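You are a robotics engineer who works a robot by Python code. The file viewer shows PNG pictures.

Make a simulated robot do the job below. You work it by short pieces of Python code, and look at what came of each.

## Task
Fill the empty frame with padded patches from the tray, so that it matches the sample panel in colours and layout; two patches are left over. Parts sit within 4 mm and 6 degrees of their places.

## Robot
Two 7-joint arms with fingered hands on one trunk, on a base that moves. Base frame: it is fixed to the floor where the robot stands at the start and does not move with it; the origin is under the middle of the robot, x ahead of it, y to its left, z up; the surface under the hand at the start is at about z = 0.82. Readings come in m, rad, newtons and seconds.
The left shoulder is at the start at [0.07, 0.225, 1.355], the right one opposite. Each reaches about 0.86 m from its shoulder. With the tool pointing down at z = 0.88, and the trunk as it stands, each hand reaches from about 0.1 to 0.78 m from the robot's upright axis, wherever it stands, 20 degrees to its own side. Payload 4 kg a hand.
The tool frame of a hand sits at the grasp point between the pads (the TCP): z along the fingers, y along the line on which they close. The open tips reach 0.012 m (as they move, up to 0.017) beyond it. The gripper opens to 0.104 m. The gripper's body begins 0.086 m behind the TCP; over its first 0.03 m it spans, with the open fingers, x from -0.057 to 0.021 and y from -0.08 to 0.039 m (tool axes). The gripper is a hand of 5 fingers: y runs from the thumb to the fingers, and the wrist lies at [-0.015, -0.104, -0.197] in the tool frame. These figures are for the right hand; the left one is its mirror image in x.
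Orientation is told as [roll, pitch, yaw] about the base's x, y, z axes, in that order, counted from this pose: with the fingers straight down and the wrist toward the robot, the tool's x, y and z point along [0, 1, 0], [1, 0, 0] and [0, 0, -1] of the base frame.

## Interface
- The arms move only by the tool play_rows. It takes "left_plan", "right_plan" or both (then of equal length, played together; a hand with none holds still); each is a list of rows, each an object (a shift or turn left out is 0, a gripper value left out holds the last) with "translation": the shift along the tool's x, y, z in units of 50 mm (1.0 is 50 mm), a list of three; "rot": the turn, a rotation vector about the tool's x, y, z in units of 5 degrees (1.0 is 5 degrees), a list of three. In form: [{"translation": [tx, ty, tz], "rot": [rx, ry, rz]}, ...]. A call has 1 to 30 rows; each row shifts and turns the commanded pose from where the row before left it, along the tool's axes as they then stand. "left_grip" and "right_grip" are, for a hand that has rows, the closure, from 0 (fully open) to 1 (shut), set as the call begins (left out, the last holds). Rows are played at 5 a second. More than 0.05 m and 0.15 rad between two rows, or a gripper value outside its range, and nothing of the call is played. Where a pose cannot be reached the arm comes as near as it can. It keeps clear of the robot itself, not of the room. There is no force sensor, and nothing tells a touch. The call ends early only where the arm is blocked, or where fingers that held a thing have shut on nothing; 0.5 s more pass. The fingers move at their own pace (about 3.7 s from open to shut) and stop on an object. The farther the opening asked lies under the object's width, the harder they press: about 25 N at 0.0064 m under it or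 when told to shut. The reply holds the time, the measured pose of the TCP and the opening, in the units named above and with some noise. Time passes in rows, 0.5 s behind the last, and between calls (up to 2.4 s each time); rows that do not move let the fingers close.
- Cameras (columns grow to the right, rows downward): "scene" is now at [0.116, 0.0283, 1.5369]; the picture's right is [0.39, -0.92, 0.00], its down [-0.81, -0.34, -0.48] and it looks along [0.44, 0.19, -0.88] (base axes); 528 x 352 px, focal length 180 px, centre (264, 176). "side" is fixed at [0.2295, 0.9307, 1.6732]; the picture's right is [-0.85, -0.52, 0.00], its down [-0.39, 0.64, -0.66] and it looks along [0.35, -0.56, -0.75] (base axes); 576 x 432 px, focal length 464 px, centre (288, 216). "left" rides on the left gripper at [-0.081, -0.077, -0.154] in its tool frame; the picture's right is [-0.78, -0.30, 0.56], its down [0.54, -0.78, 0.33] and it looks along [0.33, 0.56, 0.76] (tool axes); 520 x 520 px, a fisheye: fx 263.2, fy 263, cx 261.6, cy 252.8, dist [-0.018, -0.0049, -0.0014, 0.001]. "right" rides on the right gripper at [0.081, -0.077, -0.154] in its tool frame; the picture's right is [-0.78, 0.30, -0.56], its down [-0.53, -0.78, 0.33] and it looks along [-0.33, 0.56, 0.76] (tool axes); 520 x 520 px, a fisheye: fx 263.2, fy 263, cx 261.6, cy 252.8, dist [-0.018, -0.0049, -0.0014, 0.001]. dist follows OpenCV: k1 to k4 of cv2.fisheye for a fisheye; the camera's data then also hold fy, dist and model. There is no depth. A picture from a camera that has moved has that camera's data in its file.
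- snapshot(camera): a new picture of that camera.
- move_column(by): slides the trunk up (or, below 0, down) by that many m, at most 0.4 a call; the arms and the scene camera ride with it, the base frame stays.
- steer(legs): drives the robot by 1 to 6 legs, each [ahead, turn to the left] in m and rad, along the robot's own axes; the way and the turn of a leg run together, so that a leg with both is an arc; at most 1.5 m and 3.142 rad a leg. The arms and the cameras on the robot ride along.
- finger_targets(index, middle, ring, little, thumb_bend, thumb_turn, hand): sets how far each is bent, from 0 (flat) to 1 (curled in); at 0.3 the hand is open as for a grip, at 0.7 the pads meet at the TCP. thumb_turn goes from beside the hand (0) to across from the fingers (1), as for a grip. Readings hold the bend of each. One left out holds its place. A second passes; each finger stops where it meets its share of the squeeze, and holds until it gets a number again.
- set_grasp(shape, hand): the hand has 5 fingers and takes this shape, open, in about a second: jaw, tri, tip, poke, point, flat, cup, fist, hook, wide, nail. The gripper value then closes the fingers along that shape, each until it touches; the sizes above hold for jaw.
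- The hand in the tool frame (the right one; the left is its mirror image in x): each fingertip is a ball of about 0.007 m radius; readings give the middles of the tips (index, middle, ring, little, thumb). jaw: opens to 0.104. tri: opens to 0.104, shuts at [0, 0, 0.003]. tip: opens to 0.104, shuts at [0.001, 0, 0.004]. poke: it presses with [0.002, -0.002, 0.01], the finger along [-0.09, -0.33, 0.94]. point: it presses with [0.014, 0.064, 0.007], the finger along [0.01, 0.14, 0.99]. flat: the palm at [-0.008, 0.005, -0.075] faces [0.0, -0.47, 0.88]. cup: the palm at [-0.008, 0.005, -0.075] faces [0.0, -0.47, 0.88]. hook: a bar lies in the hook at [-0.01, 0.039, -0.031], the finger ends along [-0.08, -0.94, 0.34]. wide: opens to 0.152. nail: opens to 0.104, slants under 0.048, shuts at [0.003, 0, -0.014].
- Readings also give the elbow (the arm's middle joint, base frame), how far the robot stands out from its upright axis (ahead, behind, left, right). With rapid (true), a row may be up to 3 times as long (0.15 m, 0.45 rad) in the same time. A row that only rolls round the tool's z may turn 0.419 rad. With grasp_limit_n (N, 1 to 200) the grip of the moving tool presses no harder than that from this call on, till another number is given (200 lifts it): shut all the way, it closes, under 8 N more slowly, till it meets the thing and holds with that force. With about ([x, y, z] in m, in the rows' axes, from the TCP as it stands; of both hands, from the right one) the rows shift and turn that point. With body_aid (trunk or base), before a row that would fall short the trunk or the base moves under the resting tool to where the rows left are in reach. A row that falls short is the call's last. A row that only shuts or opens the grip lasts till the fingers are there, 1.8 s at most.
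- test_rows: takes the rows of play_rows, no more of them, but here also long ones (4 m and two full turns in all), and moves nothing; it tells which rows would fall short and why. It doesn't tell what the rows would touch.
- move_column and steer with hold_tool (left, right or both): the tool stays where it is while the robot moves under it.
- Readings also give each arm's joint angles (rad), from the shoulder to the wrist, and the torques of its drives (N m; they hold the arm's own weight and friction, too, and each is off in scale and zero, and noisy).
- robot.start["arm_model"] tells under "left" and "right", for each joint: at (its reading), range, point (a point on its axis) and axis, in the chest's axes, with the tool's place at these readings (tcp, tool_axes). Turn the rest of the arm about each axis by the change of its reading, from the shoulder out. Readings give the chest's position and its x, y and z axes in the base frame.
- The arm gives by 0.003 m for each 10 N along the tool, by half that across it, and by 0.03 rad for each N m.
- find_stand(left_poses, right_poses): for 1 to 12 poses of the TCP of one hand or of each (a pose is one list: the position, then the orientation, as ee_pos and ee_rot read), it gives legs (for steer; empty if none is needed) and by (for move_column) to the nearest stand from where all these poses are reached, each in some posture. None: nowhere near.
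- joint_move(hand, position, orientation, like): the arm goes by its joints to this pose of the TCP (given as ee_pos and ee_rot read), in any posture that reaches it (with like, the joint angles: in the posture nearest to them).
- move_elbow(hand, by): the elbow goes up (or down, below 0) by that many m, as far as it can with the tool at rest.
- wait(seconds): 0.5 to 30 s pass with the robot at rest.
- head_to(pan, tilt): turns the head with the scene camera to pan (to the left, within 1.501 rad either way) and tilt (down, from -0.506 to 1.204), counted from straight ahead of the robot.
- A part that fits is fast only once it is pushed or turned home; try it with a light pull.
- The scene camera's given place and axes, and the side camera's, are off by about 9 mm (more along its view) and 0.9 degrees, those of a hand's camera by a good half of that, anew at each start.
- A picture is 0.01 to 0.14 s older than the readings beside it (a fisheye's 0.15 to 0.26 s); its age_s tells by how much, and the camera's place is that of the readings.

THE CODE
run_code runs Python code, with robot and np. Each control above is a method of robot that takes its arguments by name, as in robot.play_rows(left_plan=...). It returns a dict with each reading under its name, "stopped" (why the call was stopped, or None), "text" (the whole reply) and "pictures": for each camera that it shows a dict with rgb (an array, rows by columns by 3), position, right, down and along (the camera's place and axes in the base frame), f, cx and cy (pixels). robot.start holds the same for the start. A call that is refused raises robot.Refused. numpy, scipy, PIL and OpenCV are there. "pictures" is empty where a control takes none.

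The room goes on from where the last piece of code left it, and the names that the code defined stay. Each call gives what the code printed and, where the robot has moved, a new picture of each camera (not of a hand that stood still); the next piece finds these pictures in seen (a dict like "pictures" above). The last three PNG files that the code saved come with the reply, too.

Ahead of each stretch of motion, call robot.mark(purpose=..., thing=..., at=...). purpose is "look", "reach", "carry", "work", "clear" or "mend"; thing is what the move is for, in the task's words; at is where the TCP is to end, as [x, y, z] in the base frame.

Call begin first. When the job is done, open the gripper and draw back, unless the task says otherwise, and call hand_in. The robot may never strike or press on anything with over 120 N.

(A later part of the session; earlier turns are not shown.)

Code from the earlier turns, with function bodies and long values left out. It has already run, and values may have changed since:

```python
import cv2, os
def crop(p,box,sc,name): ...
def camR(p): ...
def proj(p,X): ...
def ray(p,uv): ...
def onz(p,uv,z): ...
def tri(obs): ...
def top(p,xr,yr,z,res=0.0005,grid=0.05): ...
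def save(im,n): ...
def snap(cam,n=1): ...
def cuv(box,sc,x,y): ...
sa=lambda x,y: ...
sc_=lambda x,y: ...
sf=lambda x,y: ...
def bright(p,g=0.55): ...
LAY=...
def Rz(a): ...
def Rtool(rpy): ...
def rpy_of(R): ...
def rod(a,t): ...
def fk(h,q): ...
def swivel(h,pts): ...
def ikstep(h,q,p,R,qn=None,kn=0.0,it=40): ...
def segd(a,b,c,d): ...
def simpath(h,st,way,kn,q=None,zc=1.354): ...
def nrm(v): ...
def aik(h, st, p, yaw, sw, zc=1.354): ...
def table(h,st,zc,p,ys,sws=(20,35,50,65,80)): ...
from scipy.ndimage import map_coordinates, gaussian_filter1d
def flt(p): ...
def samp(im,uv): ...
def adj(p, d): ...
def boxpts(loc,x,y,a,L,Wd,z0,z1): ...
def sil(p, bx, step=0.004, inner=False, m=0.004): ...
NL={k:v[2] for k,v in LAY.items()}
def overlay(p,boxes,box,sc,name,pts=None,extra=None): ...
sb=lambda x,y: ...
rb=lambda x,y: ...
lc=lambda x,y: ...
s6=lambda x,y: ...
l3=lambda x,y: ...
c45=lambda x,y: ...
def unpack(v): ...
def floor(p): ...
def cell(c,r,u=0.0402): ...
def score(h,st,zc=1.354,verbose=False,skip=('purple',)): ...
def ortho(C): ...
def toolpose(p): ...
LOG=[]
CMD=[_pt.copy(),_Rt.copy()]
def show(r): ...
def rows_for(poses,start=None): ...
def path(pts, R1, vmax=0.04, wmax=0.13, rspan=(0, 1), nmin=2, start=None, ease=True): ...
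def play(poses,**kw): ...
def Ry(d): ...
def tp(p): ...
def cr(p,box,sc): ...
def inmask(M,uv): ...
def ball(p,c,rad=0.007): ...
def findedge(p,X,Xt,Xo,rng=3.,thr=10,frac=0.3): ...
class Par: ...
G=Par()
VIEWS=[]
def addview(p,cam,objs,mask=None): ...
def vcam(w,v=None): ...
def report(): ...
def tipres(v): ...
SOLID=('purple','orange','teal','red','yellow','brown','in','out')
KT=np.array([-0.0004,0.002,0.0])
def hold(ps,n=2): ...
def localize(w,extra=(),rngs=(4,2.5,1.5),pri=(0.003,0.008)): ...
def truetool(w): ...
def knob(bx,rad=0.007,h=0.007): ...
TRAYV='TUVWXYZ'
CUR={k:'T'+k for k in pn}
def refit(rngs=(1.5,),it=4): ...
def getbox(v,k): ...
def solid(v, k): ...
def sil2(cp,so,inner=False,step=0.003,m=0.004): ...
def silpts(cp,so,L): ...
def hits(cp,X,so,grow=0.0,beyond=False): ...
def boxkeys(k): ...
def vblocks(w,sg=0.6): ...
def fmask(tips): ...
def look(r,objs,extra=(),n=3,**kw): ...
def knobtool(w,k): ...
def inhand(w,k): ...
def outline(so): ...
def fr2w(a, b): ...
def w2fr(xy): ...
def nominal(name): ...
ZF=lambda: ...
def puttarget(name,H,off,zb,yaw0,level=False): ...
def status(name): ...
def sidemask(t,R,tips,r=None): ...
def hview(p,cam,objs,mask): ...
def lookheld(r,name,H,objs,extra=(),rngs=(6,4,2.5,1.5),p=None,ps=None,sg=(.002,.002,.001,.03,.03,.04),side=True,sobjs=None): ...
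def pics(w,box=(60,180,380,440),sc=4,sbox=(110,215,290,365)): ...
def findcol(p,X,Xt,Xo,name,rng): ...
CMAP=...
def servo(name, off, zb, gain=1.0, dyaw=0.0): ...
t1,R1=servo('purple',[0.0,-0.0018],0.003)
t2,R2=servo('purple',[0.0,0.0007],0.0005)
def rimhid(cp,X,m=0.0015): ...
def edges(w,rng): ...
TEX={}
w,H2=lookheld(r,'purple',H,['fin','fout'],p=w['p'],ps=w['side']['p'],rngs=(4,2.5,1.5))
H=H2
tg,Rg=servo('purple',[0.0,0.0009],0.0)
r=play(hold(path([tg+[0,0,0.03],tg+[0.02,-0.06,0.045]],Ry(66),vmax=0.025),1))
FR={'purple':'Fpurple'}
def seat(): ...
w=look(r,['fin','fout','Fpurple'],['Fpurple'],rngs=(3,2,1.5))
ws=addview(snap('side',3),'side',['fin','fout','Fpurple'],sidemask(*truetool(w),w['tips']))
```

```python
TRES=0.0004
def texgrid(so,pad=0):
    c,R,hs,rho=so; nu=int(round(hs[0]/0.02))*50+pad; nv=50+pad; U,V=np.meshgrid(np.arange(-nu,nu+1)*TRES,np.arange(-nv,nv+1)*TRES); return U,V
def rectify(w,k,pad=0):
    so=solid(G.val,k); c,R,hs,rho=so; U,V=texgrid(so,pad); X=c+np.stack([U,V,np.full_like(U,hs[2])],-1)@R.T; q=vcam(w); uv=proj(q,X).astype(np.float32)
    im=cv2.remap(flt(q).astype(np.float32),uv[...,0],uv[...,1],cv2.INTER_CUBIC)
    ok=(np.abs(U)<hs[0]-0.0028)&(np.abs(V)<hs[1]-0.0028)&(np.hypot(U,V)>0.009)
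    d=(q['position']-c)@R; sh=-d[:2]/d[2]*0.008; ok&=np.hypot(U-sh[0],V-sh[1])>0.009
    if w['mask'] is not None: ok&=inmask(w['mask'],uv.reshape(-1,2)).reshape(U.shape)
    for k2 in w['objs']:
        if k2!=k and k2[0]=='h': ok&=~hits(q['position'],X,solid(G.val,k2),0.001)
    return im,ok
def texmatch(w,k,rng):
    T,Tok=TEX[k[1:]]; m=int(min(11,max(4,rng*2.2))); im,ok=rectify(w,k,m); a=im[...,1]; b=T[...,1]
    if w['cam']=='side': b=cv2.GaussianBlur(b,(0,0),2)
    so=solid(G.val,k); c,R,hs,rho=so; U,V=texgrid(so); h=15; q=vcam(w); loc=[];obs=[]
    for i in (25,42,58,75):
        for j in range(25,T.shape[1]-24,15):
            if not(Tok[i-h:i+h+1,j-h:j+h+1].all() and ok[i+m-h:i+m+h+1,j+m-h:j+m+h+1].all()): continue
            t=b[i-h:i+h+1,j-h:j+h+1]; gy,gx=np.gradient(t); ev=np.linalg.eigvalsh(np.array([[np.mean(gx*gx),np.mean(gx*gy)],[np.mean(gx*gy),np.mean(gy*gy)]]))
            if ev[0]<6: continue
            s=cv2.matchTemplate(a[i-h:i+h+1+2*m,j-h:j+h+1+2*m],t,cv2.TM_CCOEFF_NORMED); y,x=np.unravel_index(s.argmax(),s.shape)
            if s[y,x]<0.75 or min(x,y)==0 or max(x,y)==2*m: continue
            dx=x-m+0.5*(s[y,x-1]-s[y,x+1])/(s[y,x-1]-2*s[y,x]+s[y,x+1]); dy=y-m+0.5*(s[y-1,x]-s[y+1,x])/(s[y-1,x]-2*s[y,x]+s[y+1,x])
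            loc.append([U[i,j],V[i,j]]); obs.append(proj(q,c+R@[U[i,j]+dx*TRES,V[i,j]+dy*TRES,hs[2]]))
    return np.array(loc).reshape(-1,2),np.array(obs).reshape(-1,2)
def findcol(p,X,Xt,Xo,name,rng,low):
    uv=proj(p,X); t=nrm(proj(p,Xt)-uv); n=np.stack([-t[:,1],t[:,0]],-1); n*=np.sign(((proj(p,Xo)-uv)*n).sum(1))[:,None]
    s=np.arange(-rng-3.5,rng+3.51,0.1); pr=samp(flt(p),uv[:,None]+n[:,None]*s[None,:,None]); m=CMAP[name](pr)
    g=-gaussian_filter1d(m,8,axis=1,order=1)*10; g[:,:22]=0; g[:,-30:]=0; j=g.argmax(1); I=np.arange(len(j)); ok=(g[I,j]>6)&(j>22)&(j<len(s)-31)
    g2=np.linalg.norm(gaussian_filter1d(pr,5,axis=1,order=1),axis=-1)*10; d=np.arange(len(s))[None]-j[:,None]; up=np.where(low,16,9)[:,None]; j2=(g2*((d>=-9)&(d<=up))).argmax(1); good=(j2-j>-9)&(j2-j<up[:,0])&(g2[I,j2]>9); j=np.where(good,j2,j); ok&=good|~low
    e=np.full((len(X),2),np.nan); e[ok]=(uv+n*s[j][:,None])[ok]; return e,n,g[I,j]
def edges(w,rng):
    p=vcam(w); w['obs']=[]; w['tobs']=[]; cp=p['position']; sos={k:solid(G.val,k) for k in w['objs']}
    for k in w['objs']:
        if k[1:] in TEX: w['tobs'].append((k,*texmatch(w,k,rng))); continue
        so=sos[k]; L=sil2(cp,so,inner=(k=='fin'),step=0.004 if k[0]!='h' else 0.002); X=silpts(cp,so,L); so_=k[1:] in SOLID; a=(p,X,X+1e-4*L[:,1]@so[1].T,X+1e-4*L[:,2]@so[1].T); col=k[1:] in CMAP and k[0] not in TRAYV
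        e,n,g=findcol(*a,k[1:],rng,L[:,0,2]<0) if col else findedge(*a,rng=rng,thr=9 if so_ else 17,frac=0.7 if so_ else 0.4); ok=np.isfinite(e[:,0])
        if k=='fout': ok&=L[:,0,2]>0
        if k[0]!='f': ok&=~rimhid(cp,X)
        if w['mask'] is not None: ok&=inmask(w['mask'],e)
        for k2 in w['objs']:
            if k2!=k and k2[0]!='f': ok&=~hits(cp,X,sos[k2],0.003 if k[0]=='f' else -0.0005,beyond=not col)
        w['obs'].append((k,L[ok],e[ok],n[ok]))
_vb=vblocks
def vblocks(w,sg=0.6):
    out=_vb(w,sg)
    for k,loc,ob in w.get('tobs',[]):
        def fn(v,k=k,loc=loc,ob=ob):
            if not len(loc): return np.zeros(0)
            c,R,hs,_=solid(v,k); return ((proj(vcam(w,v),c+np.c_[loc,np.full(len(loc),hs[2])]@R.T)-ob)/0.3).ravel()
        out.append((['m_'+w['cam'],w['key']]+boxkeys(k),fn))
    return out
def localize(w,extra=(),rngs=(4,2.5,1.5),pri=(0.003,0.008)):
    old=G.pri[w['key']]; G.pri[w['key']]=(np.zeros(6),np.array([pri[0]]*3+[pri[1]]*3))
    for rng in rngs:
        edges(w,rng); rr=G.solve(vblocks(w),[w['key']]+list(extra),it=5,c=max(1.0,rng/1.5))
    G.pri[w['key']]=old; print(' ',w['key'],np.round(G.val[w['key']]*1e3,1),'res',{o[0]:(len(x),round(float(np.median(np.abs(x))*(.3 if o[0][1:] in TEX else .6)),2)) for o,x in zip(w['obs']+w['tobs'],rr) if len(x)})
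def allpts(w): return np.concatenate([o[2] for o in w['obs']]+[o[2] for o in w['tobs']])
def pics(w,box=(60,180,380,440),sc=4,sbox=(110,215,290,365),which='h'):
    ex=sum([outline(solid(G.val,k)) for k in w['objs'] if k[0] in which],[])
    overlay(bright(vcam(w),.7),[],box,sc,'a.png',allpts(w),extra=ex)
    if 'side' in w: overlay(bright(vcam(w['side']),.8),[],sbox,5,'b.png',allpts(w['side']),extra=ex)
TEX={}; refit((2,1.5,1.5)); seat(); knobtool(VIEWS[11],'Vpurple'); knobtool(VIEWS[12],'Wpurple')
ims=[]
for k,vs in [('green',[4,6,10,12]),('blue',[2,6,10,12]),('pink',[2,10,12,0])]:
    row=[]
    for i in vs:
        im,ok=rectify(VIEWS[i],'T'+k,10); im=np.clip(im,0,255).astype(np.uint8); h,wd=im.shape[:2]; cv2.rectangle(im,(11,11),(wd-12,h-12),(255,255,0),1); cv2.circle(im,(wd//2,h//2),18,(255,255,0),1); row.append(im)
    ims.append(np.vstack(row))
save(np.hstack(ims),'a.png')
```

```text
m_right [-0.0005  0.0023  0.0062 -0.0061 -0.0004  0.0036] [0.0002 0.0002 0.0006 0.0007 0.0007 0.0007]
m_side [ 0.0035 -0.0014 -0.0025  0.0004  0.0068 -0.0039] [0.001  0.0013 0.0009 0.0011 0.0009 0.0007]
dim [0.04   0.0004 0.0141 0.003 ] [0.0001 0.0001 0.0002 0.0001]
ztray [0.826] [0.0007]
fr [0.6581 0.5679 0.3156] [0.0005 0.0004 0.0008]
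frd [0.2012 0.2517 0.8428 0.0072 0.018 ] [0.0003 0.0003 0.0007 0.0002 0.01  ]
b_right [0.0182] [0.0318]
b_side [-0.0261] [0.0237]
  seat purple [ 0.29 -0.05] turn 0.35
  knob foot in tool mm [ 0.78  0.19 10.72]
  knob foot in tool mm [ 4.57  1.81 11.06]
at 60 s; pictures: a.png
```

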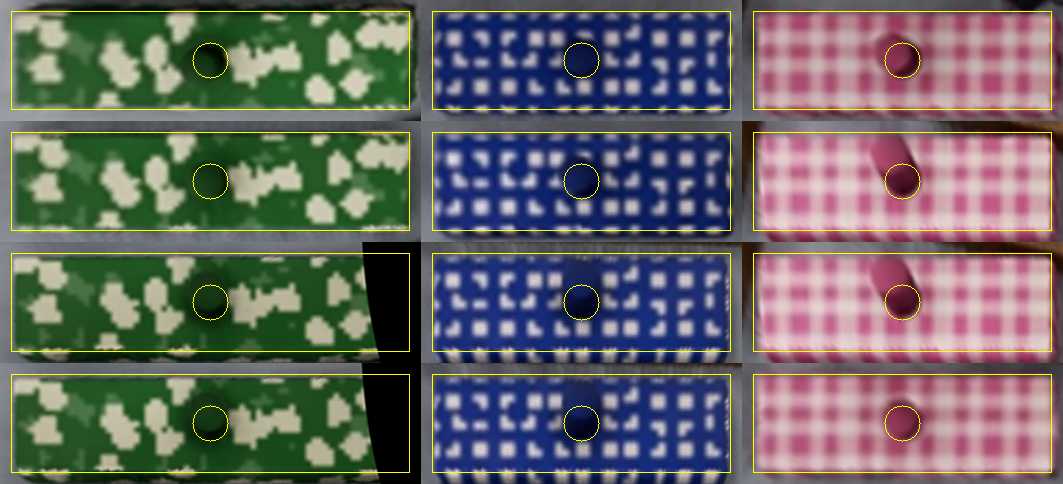

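```python
def gtarget(name,yaw,foot):
    bx=getbox(G.val,CUR[name]); R=Ry(yaw); return np.r_[bx[:2],bx[6]+foot]-R@KT,R
def approach(name,yaw,via,grip=None,rspan=(0.1,0.9)):
    tg,Rg=gtarget(name,yaw,0.025); ps=path(via+[tg+[0,0,0.045],tg],Rg,vmax=0.045,rspan=rspan); ps=hold(ps,min(2,30-len(ps)))
    txt=robot.test_rows(right_plan=rows_for(ps))['text']; assert txt.startswith('every row'),txt
    robot.mark(purpose='reach',thing=NAME[name],at=(tg-[0,0,0.013]).tolist())
    return play(ps,**({} if grip is None else {'right_grip':grip}))
NAME={'purple':'purple patch','green':'green flowered patch','orange':'orange patch','pink':'pink gingham patch','blue':'blue checked patch','teal':'teal patch','white':'white dotted patch','yellow':'yellow patch','red':'red patch'}
def traypic(w,name,box=(60,150,400,470),sc=3.2): overlay(bright(vcam(w),.8),[],box,sc,'a.png',allpts(w),extra=knob(getbox(G.val,CUR[name]),h=0.008)+outline(solid(G.val,CUR[name]))[:1])
r=approach('green',69,[[0.66,0.42,0.915],[0.55,0.22,0.915]])
w=look(r,CUR.values()); knobtool(w,CUR['green']); traypic(w,'green')
```

```text
t 64.0 stopped None pos [0.455, 0.0808, 0.8666] rot [ 0.11  0.06 68.75] gap 0.0269 base [-0.0333, 0.4203, 0.723] chest z 1.3561
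  q [-0.826  0.529  0.892  1.445  1.63  -1.216 -1.552] swivel 74 elbow [0.141, 0.0366, 1.1615]
  tool from cam [0.4535 0.0803 0.8672] [ 0.13 -0.05 68.95] minus cmd mm [-1.41 -0.4   2.08] [ 0.1   0.1  -0.05]
  v15 [ 1.5  1.4  0.3  1.4 -1.3  2.3] res {'Tpink': (64, 0.12), 'Torange': (58, 0.5), 'Tgreen': (68, 0.12), 'Tblue': (14, 0.17), 'Tyellow': (35, 0.19), 'Twhite': (53, 0.38), 'Tteal': (44, 0.18), 'Tbrown': (44, 0.11), 'Tblack': (60, 0.45)}
  true tool [0.4549 0.0793 0.8671] [ 0.29 -0.12 68.92] minus cmd [ 0.01 -1.34  2.07]
  knob foot in tool mm [-0.04  3.19 27.08]
at 64 s; pictures: scene, right, side, a.png
```

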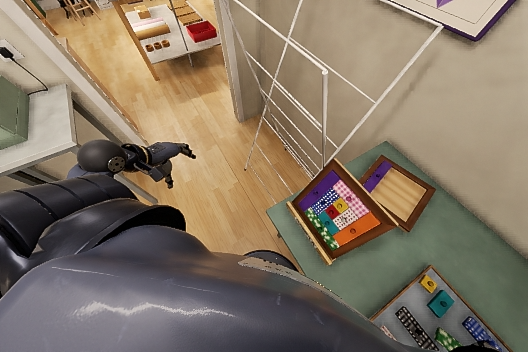

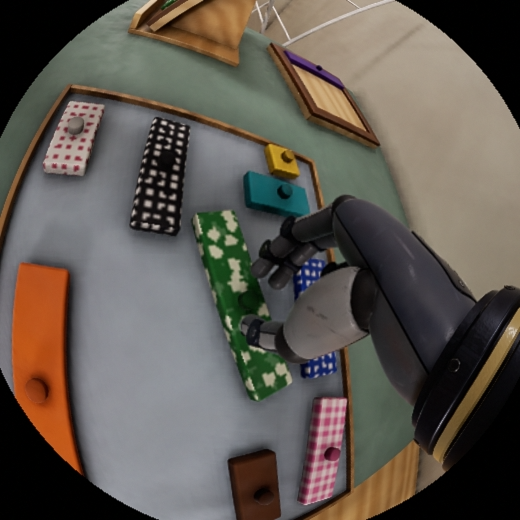

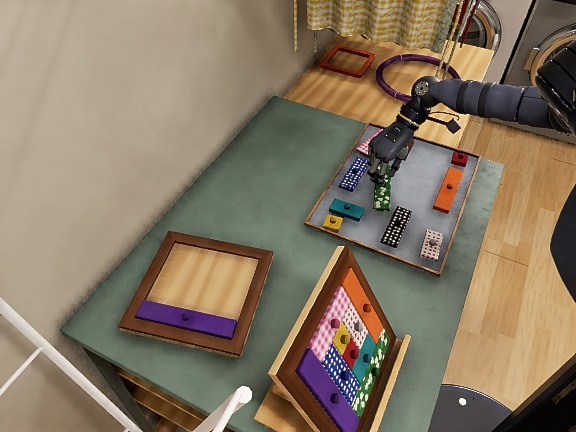

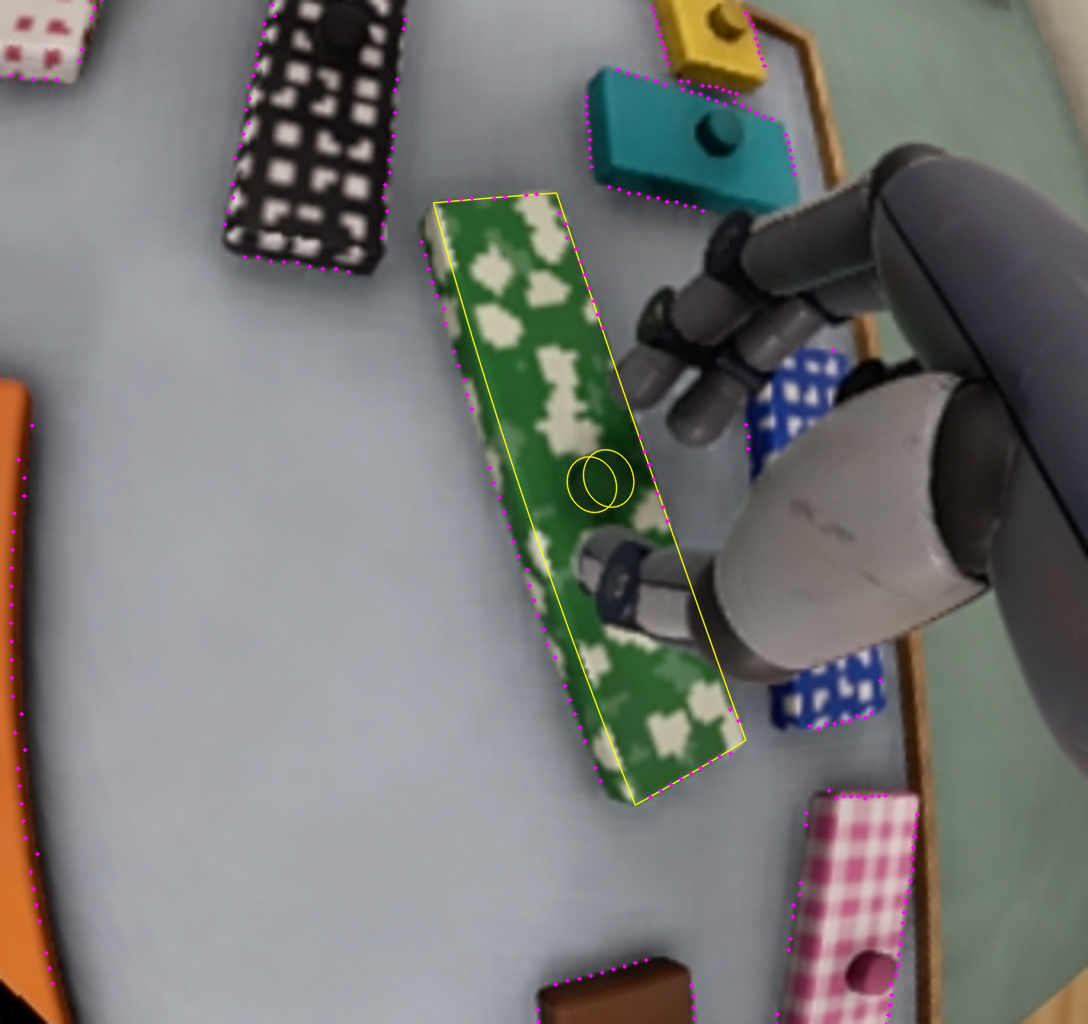

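```python
refit((2,1.5)); knobtool(VIEWS[11],'Vpurple'); x12=knobtool(VIEWS[12],'Wpurple'); FOOT=x12[2]+0.0007
def descend(w,name):
    t,R=truetool(w); x=knobtool(w,CUR[name]); d=R@(x-KT-[0,0,FOOT]); tg=CMD[0]+d
    robot.mark(purpose='reach',thing=NAME[name],at=tg.tolist())
    r=play(hold(path([np.r_[tg[:2],CMD[0][2]-0.004],tg],CMD[1],vmax=0.008),2)); print(r['right_joint torques'],LOG[-2]['right_joint torques'])
    w=look(r,CUR.values(),n=2); return r,w,knobtool(w,CUR[name])
def close(w,name,x,lim=7):
    t,R=truetool(w); dz=np.clip(FOOT-x[2],-0.0015,0.002); dz=0 if -0.0005<dz<0.0004 else dz
    r=play(hold([(CMD[0]+[0,0,dz],CMD[1])],3 if dz else 0),right_grip=1.0,grasp_limit_n=lim); print(r['right_fingertips'],r['right_bend']); return r
r,w,x=descend(w,'green')
for k,i in [('green',6),('blue',6),('pink',2)]: TEX[k]=rectify(VIEWS[i],'T'+k)
assert np.linalg.norm(x[:2]-KT[:2])<0.002 and abs(x[2]-FOOT)<0.002
r=close(w,'green',x)
H=inhand(w,CUR['green']); del CUR['green']
w,H2=lookheld(r,'green',H,CUR.values(),side=False,rngs=(5,3,1.5),sg=(.003,.003,.0003,.005,.005,.08)); pics(w,box=(170,190,340,410),sc=5)
```

```text
m_right [-0.0004  0.0026  0.0058 -0.0061 -0.      0.0045] [0.0002 0.0002 0.0004 0.0006 0.0006 0.0007]
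m_side [ 0.0034 -0.0016 -0.0023  0.0005  0.0073 -0.0033] [0.001  0.0013 0.0009 0.0011 0.0009 0.0007]
dim [0.0399 0.0005 0.0141 0.003 ] [0.     0.0001 0.0001 0.0001]
ztray [0.8264] [0.0005]
fr [0.6578 0.5676 0.3149] [0.0004 0.0004 0.0008]
frd [0.2011 0.2516 0.8433 0.0072 0.018 ] [0.0002 0.0003 0.0005 0.0002 0.01  ]
b_right [0.0235] [0.0313]
b_side [-0.0188] [0.0234]
  knob foot in tool mm [ 0.71 -0.27 10.29]
  knob foot in tool mm [ 4.49  1.36 10.64]
  knob foot in tool mm [-0.4   2.74 26.74]
t 64.9 stopped None pos [0.4549, 0.0821, 0.8523] rot [ 0.11  0.06 68.75] gap 0.027 base [-0.0333, 0.4203, 0.723] chest z 1.3549
  q [-0.792  0.529  0.864  1.396  1.621 -1.204 -1.585] swivel 74 elbow [0.1428, 0.0371, 1.1527]
[-4.02, 8.64, 4.41, 3.71, 0.34, -0.21, 0.15] [-3.78, 8.9, 5.63, 4.21, 0.68, -0.19, 0.1]
  tool from cam [0.4542 0.0804 0.8521] [ 0.08 -0.04 68.84] minus cmd mm [-0.96 -1.    2.43] [ 0.07  0.06 -0.15]
  v16 [ 0.6  0.7  0.3  1.1 -2.1  0.5] res {'Tpink': (68, 0.09), 'Torange': (52, 0.14), 'Tgreen': (64, 0.09), 'Tblue': (18, 0.23), 'Tyellow': (36, 0.18), 'Twhite': (54, 0.36), 'Tteal': (48, 0.16), 'Tbrown': (40, 0.07), 'Tblack': (67, 0.45)}
  true tool [0.4546 0.08   0.8518] [ 0.21 -0.03 68.9 ] minus cmd [-0.51 -1.37  2.13]
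  knob foot in tool mm [ 0.04  2.56 11.32]
t 66.8 stopped None pos [0.4556, 0.0801, 0.8531] rot [ 0.11  0.17 68.75] gap 0.0058 base [-0.0333, 0.4203, 0.723] chest z 1.3548
  q [-0.796  0.529  0.866  1.398  1.621 -1.206 -1.583] swivel 74 elbow [0.1466, 0.0375, 1.1484]
[[0.009, 0.0123, 0.0037], [-0.0091, 0.0118, 0.0028], [-0.0246, -0.0075, -0.0604], [-0.0357, -0.0079, -0.066], [-0.0003, -0.0086, 0.0034]] [0.66, 0.66, 0.98, 0.99, 0.69, 1.0]
  tool from cam [0.4553 0.0814 0.8513] [ 0.1   0.05 68.95] minus cmd mm [ 0.12 -0.01  1.59] [-0.01  0.11 -0.05]
  w16 [ 0.1  0.8 -1.6 -0.5 -1.4  0.1] res {'Torange': (53, 0.24), 'Tyellow': (35, 0.16), 'Twhite': (52, 0.4), 'Tteal': (49, 0.17), 'Tbrown': (41, 0.11), 'Tblack': (67, 0.45), 'Tpink': (90, 0.07), 'Tblue': (2, 0.13), 'hgreen': (60, 0.07)}
  true tool [0.4545 0.0799 0.8522] [ 0.16  0.11 68.96] minus cmd [-0.64 -1.47  2.49]
  held at [0.4557 0.0828 0.8334] [  0.     0.01 112.23] sd [0.1 0.1 0.2 4.5 3.6 2.5] in tool [-0.17  3.21 18.78] turned in hand [-0.06 -0.13 -0.09]
at 67 s; pictures: scene, right, side, a.png
```

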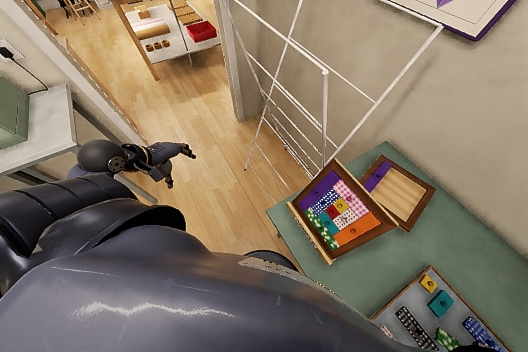

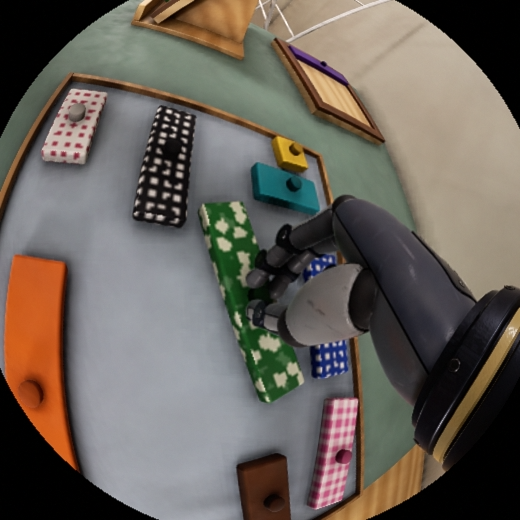

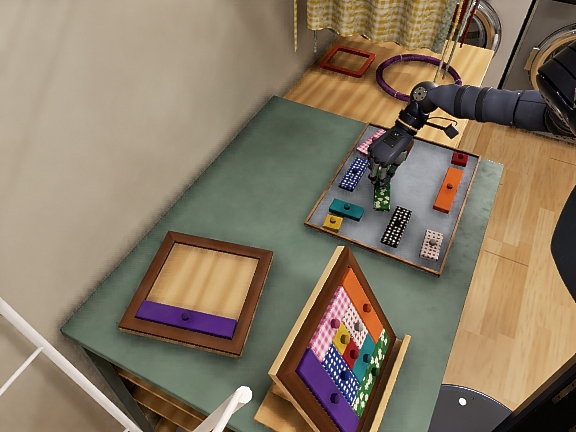

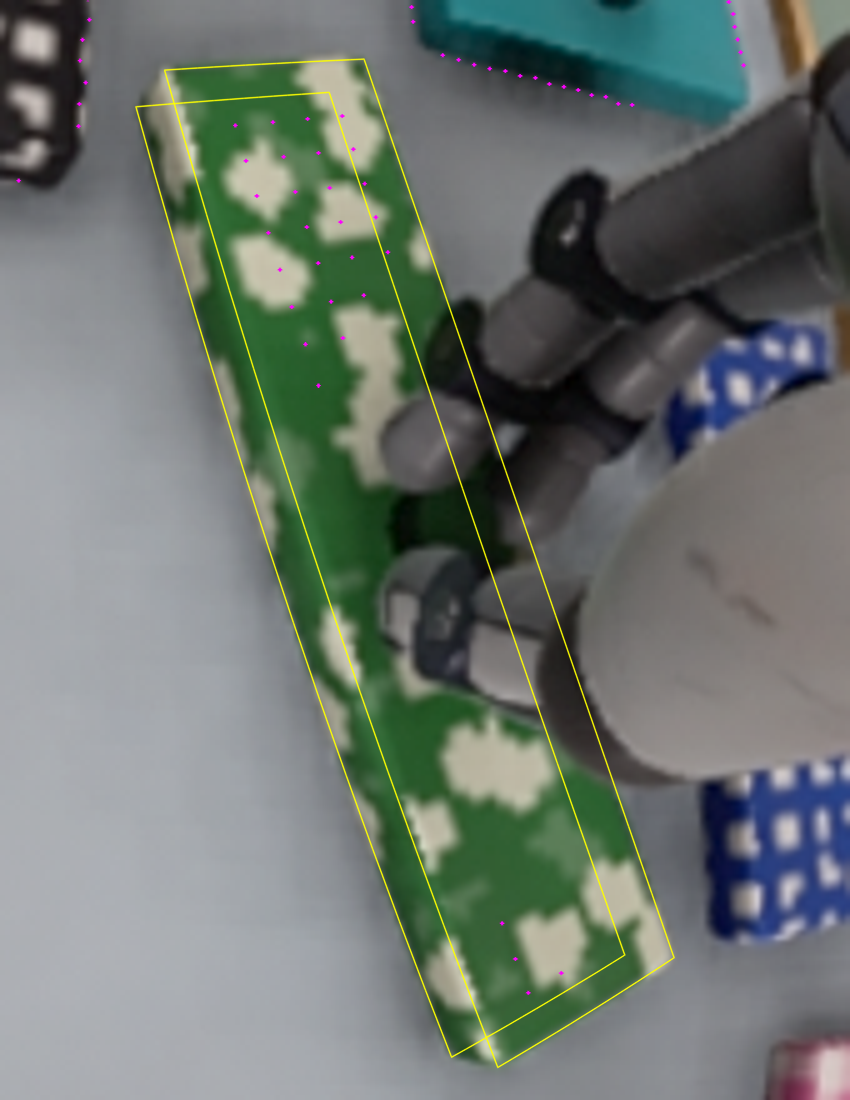

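```python
def lift(name,H):
    robot.mark(purpose='carry',thing=NAME[name],at=[*map(float,fr2w(*nominal(name))),0.862])
    ps=[(CMD[0]+[0,0,z],CMD[1]) for z in (0.005,0.014,0.024,0.030)]
    r=play(ps); print(r['right_fingertips'])
    w,H2=lookheld(r,name,H,CUR.values(),side=False,rngs=(6,4,2,1.5),p=snap('right',2)); n=sum(len(o[1]) for o in w['obs']+w['tobs'] if o[0][0]=='h')
    assert n>12 and np.linalg.norm(H2[0]-H[0])<0.004,'hold in doubt'
    return r,w,H2
def carry(name,H,off,zb,yaw,via,rspan=(0.05,0.85)):
    tg,Rg=puttarget(name,H,off,zb,yaw); print('put',tg,np.degrees(rpy_of(Rg))); ps=path(via+[tg+[0,0,0.03],tg],Rg,vmax=0.042,rspan=rspan); ps=hold(ps,min(2,30-len(ps)))
    txt=robot.test_rows(right_plan=rows_for(ps))['text']; assert txt.startswith('every row'),txt
    robot.mark(purpose='carry',thing=NAME[name],at=(tg-[0,0,zb]).tolist())
    r=play(ps); print(r['right_fingertips']); return r
FO=lambda:['fin','fout']+list(FR.values())
r,w,H=lift('green',H2)
r=carry('green',H,[0.003,-0.002],0.019,65,[CMD[0]+[0.03,0.04,0.03],[0.62,0.36,0.915]])
w,H2=lookheld(r,'green',H,FO(),rngs=(4,2.5,1.5)); status('green'); pics(w,box=(130,110,400,470),sc=3.4)
```

```text
t 68.3 stopped None pos [0.4548, 0.0794, 0.8804] rot [ 0.11  0.06 68.75] gap 0.0058 base [-0.0333, 0.4203, 0.723] chest z 1.3547
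  q [-0.848  0.531  0.918  1.48   1.635 -1.232 -1.524] swivel 74 elbow [0.1385, 0.031, 1.1627]
[[0.009, 0.0123, 0.0037], [-0.0093, 0.0132, 0.0035], [-0.0248, -0.006, -0.0652], [-0.0374, -0.0061, -0.0694], [-0.0011, -0.0093, 0.0022]]
  tool from cam [0.455  0.0806 0.8799] [ 0.15  0.01 68.84] minus cmd mm [-0.09 -0.77  0.26] [ 0.04  0.15 -0.16]
  w17 [-0.4  1.4 -0.8  1.3 -1.8  0.4] res {'Torange': (41, 0.23), 'Tyellow': (36, 0.14), 'Twhite': (55, 0.38), 'Tteal': (43, 0.17), 'Tbrown': (50, 0.15), 'Tblack': (67, 0.39), 'Tpink': (90, 0.05), 'hgreen': (58, 0.06)}
  true tool [0.4543 0.0792 0.8797] [ 0.27  0.   68.9 ] minus cmd [-0.85 -2.16  0.04]
  held at [0.4557 0.0823 0.8611] [ -0.22   0.21 113.52] sd [ 0.2  0.2  0.2 10.9  5.4  3.5] in tool [-0.36  3.37 18.62] turned in hand [-0.22  0.35  1.34]
put [0.58960603 0.51994849 0.88071073] [ 0.          0.         63.43159723]
t 72.6 stopped None pos [0.5929, 0.5187, 0.8807] rot [ 0.    0.23 63.6 ] gap 0.0058 base [-0.0333, 0.4203, 0.723] chest z 1.3545
  q [ 0.157  0.557 -0.101  1.504  0.801 -1.016 -0.398] swivel 40 elbow [0.3303, 0.2101, 1.0799]
[[0.008, 0.0122, 0.0039], [-0.009, 0.0123, 0.0033], [-0.0254, -0.0041, -0.0664], [-0.0371, -0.0047, -0.0704], [-0.0003, -0.0094, 0.0027]]
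  tool from cam [0.5917 0.5182 0.8805] [ 0.03  0.24 63.66] minus cmd mm [ 2.09 -1.74 -0.2 ] [-0.21  0.13  0.23]
  w18 [-0.6 -0.9  0.4 -1.   1.2  0.6] res {'fin': (39, 0.14), 'fout': (124, 0.12), 'Fpurple': (90, 0.18), 'hgreen': (62, 0.06)}
  true tool [0.5916 0.519  0.8803] [ 0.03  0.22 63.58] minus cmd [ 1.97 -0.97 -0.45]
  held at [0.5931 0.5214 0.8616] [ -0.42   0.98 105.61] sd [0.2 0.1 0.2 9.4 3.9 2.6] in tool [-0.32  2.93 18.66] turned in hand [-0.15  0.47 -2.58]
  green: off (up,left) mm [ 4.19 -3.85] turn -2.43 bottom over floor 18.5 tilt [-0.42  0.98]
at 73 s; pictures: scene, right, side, a.png, b.png
```

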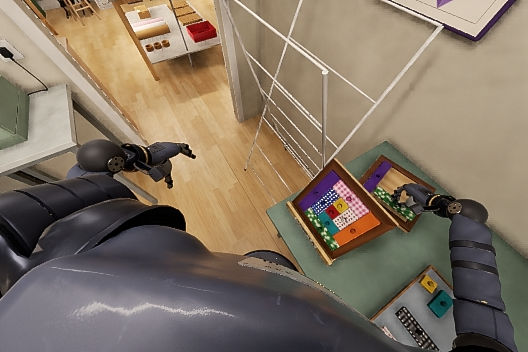

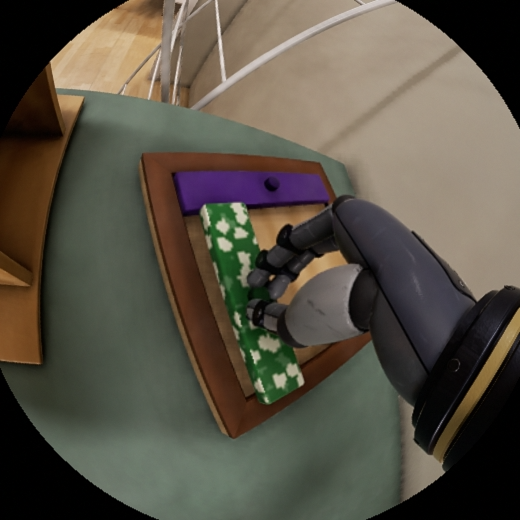

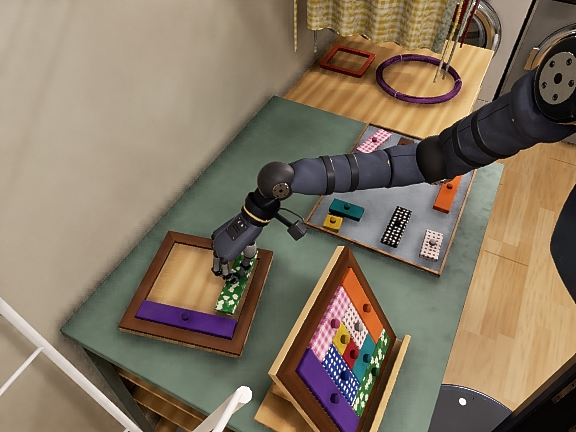

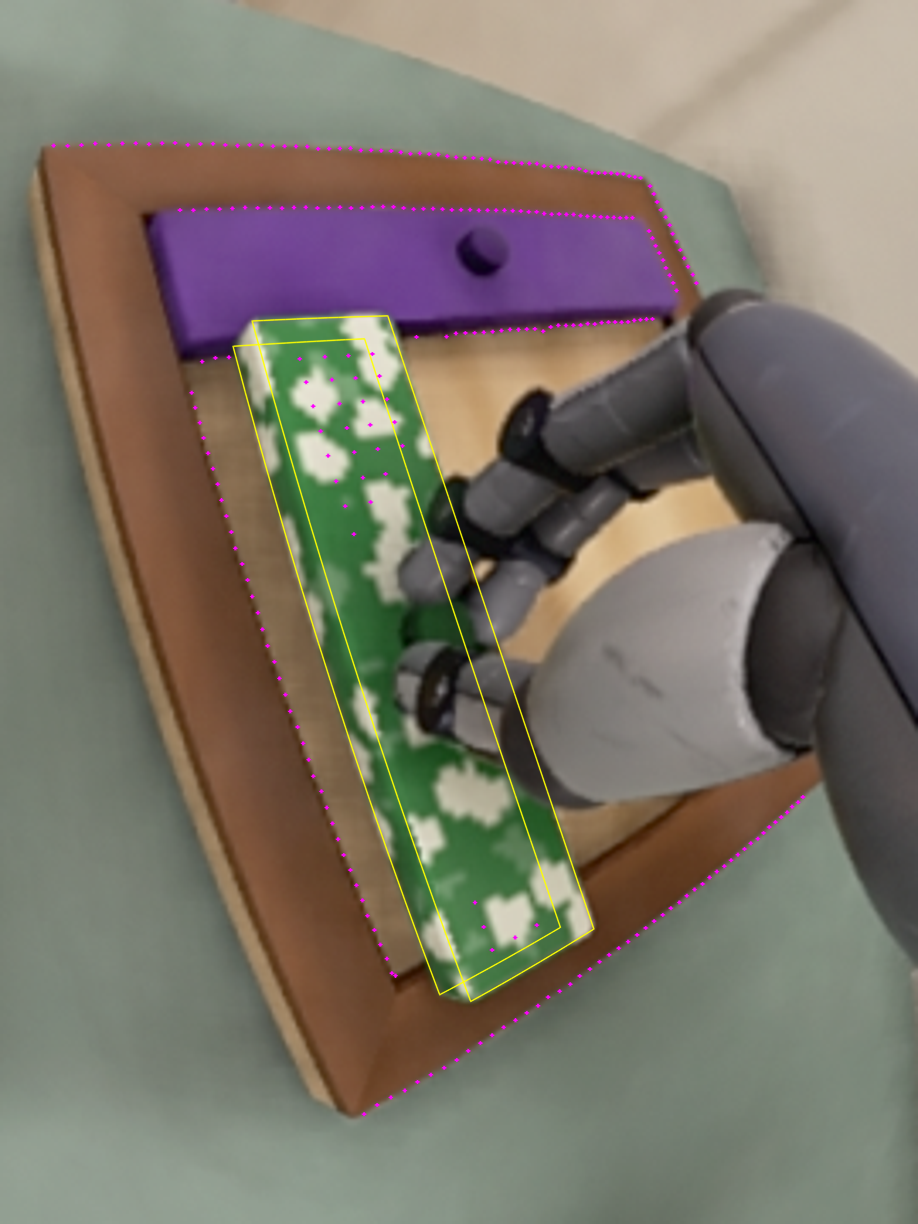

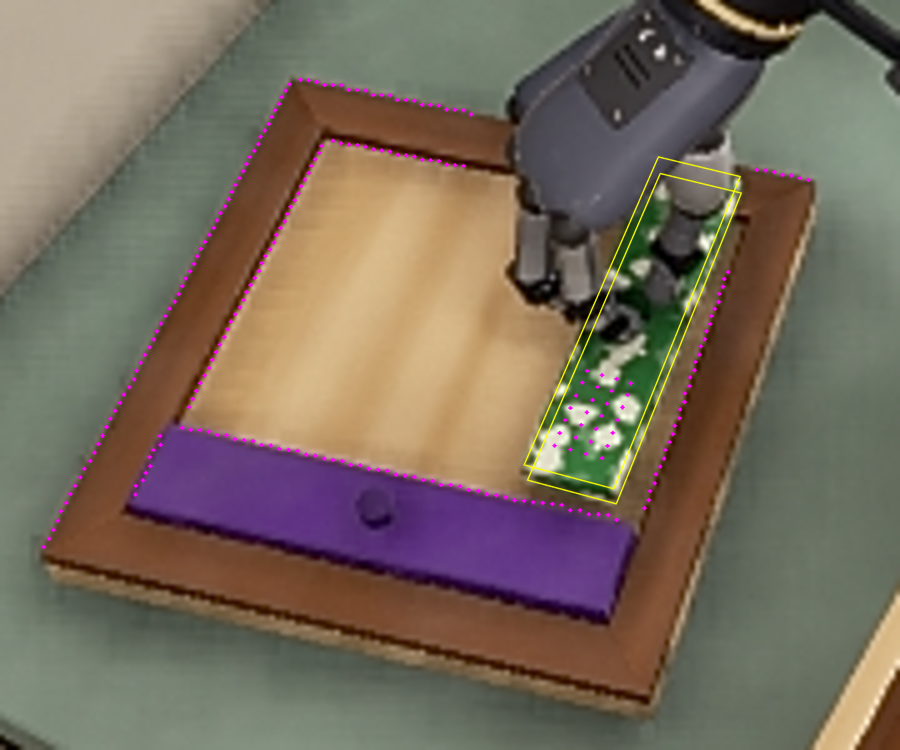

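```python
def step(name,wps,vmax=0.005,box=(130,110,400,470),sc=3.4,extra=(),n=2):
    global r,w,H,H2
    H=H2; T=[servo(name,o,z) for o,z in wps]; print('shift',np.round((T[-1][0]-CMD[0])*1e3,2))
    r=play(hold(path([t for t,_ in T],T[-1][1],vmax=vmax,rspan=(0,0.6)),n)); print(r['right_fingertips'][:2],r['right_fingertips'][4],r['right_joint torques'],LOG[-2]['right_joint torques'])
    w,H2=lookheld(r,name,H,FO(),extra,rngs=(4,2.5,1.5)); out=status(name); pics(w,box=box,sc=sc); return out
step('green',[([0.003,-0.002],0.0105),([0.0025,0.0003],0.0100)])
```

```text
shift [-2.78  3.36 -8.5 ]
t 73.7 stopped None pos [0.5876, 0.5215, 0.872] rot [ 0.23  0.23 65.83] gap 0.006 base [-0.0333, 0.4203, 0.723] chest z 1.3545
  q [ 0.161  0.557 -0.115  1.48   0.834 -1.    -0.452] swivel 41 elbow [0.3303, 0.2101, 1.0799]
[[0.0092, 0.0113, 0.0042], [-0.009, 0.0123, 0.0033]] [-0.0007, -0.0085, 0.0026] [10.29, 8.2, 4.69, 7.15, 0.33, 0.46, 0.19] [11.03, 8.29, 4.54, 6.82, 0.26, 0.47, 0.13]
  tool from cam [0.5875 0.5208 0.8725] [ 0.2   0.14 65.88] minus cmd mm [ 0.64 -2.55  0.3 ] [-0.05  0.24  0.02]
  w20 [ 0.3  0.   0.4 -1.1  1.2 -2. ] res {'fin': (18, 0.05), 'fout': (118, 0.11), 'Fpurple': (78, 0.12), 'hgreen': (58, 0.06)}
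  true tool [0.5882 0.5207 0.8725] [ 0.01  0.21 65.9 ] minus cmd [ 1.33 -2.58  0.29]
  held at [0.5897 0.5231 0.8539] [ -0.44   0.73 110.3 ] sd [0.2 0.1 0.2 9.9 4.2 2.8] in tool [-0.47  2.83 18.58] turned in hand [-0.04 -0.28  2.37]
  green: off (up,left) mm [ 1.44 -1.22] turn 2.25 bottom over floor 10.8 tilt [-0.44  0.73]
at 74 s; pictures: scene, right, side, a.png, b.png
```

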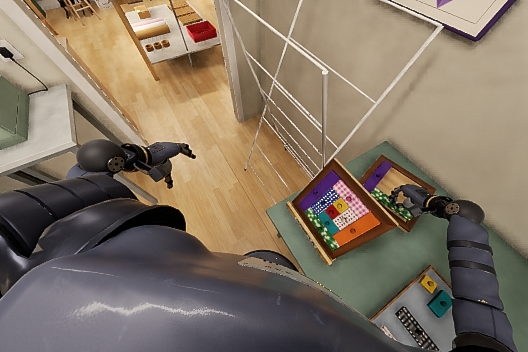

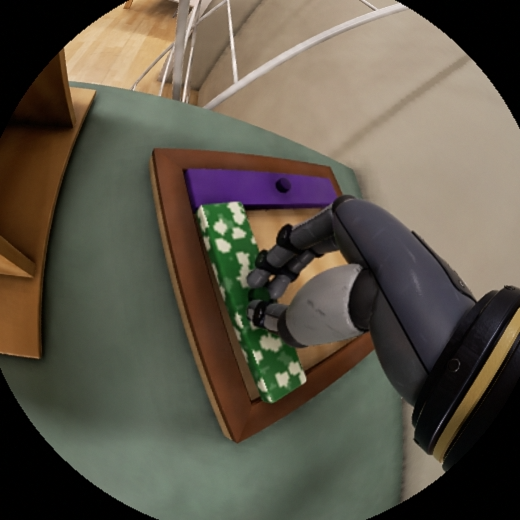

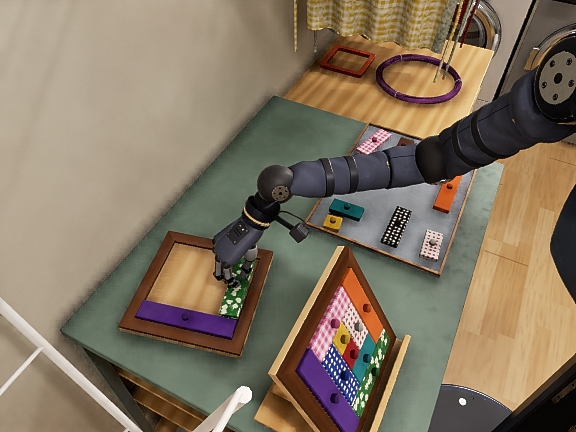

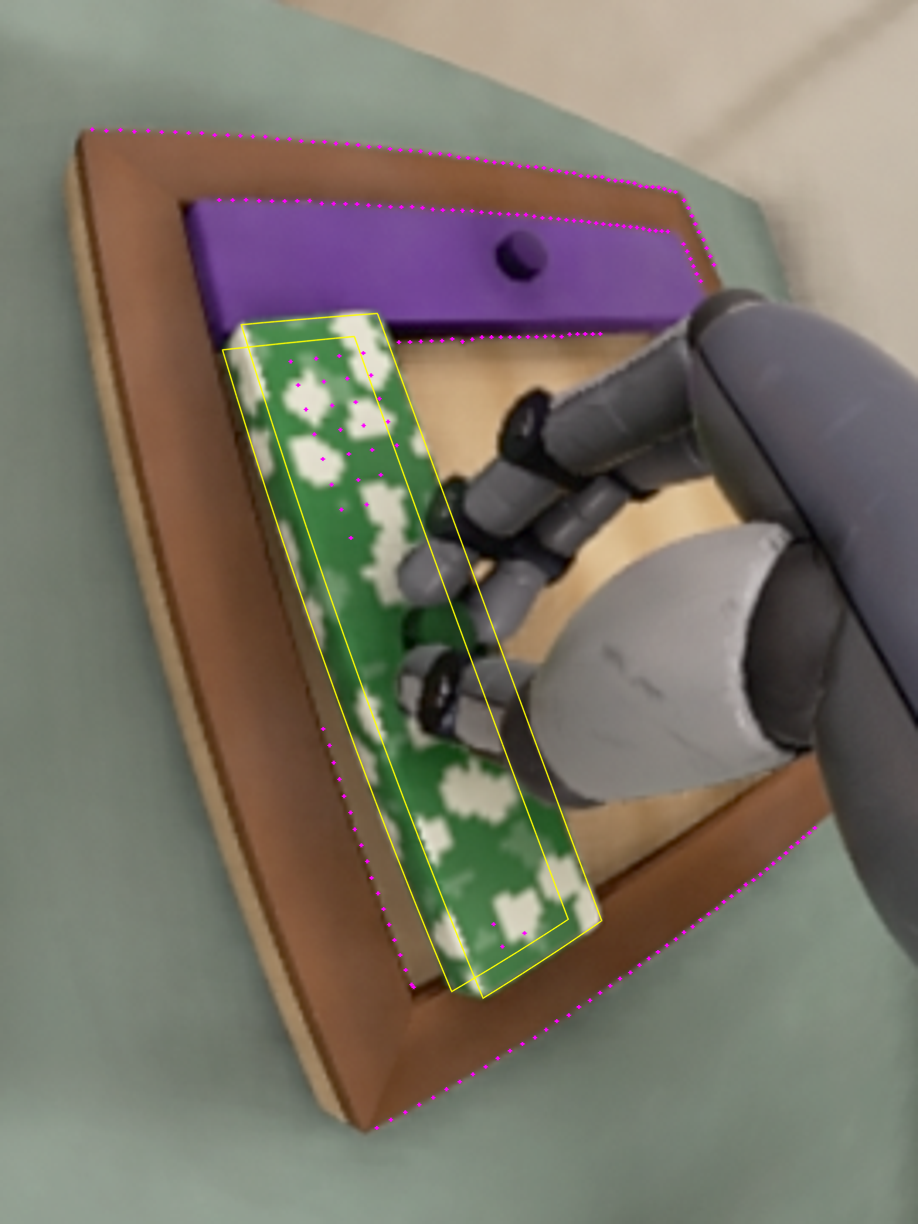

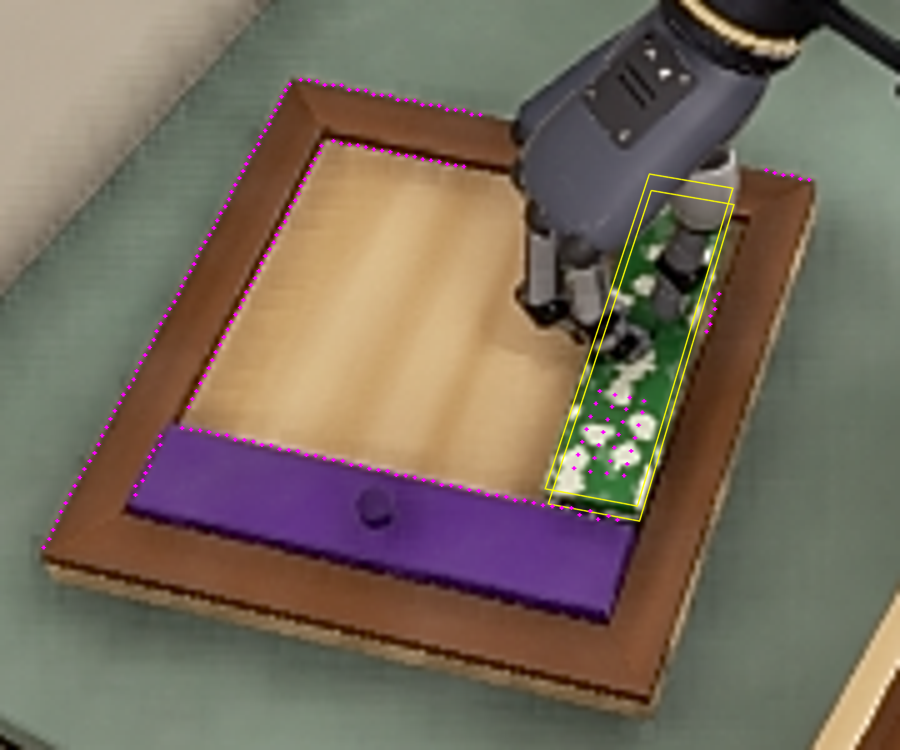

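```python
def step(name,wps,vmax=0.005,box=(130,110,400,470),sc=3.4,extra=(),n=2,dyaw=0.0):
    global r,w,H,H2
    H=H2; T=[servo(name,o,z,dyaw=dyaw) for o,z in wps]; print('shift',np.round((T[-1][0]-CMD[0])*1e3,2))
    r=play(hold(path([t for t,_ in T],T[-1][1],vmax=vmax,rspan=(0,0.4)),n)); print(r['right_fingertips'][:2],r['right_fingertips'][4],r['right_joint torques'],LOG[-2]['right_joint torques'])
    w,H2=lookheld(r,name,H,FO(),extra,rngs=(4,2.5,1.5)); out=status(name); pics(w,box=box,sc=sc); return out
step('green',[([0.003,0.0009],0.0098),([0.003,0.0009],0.0085),([0.0025,0.0006],0.004)],vmax=0.0022,dyaw=0.8)
```

```text
shift [ 0.39  2.1  -6.82]
t 75.2 stopped None pos [0.5893, 0.5226, 0.8648] rot [-0.06  0.17 64.4 ] gap 0.0048 base [-0.0332, 0.4203, 0.723] chest z 1.3544
  q [ 0.159  0.541 -0.119  1.466  0.803 -0.981 -0.431] swivel 40 elbow [0.3263, 0.2145, 1.0825]
[[0.0076, 0.0111, 0.0044], [-0.009, 0.0123, 0.0033]] [-0.0001, -0.0098, 0.0033] [10.76, 6.2, 4.26, 7.23, 0.57, 0.72, 0.16] [10.29, 8.2, 4.69, 7.15, 0.33, 0.46, 0.19]
  tool from cam [0.5868 0.5224 0.865 ] [ 0.01  0.07 64.53] minus cmd mm [-0.37 -2.99 -0.42] [-0.06  0.04  0.12]
  w22 [ 0.8  1.2 -0.4  3.6  1.2  2.9] res {'fin': (1, 0.11), 'fout': (116, 0.12), 'Fpurple': (86, 0.19), 'hgreen': (58, 0.06)}
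  true tool [0.5885 0.5224 0.8656] [ 0.04 -0.01 64.5 ] minus cmd [ 1.34 -2.98  0.25]
  held at [0.5904 0.5245 0.8469] [ -1.82   0.86 108.93] sd [ 0.3  0.2  0.2 10.3  4.2  3. ] in tool [-0.79  2.63 18.76] turned in hand [-1.24  0.31  0.04]
  green: off (up,left) mm [ 2.52 -0.1 ] turn 0.89 bottom over floor 3.8 tilt [-1.82  0.86]
at 75 s; pictures: scene, right, side, a.png, b.png
```

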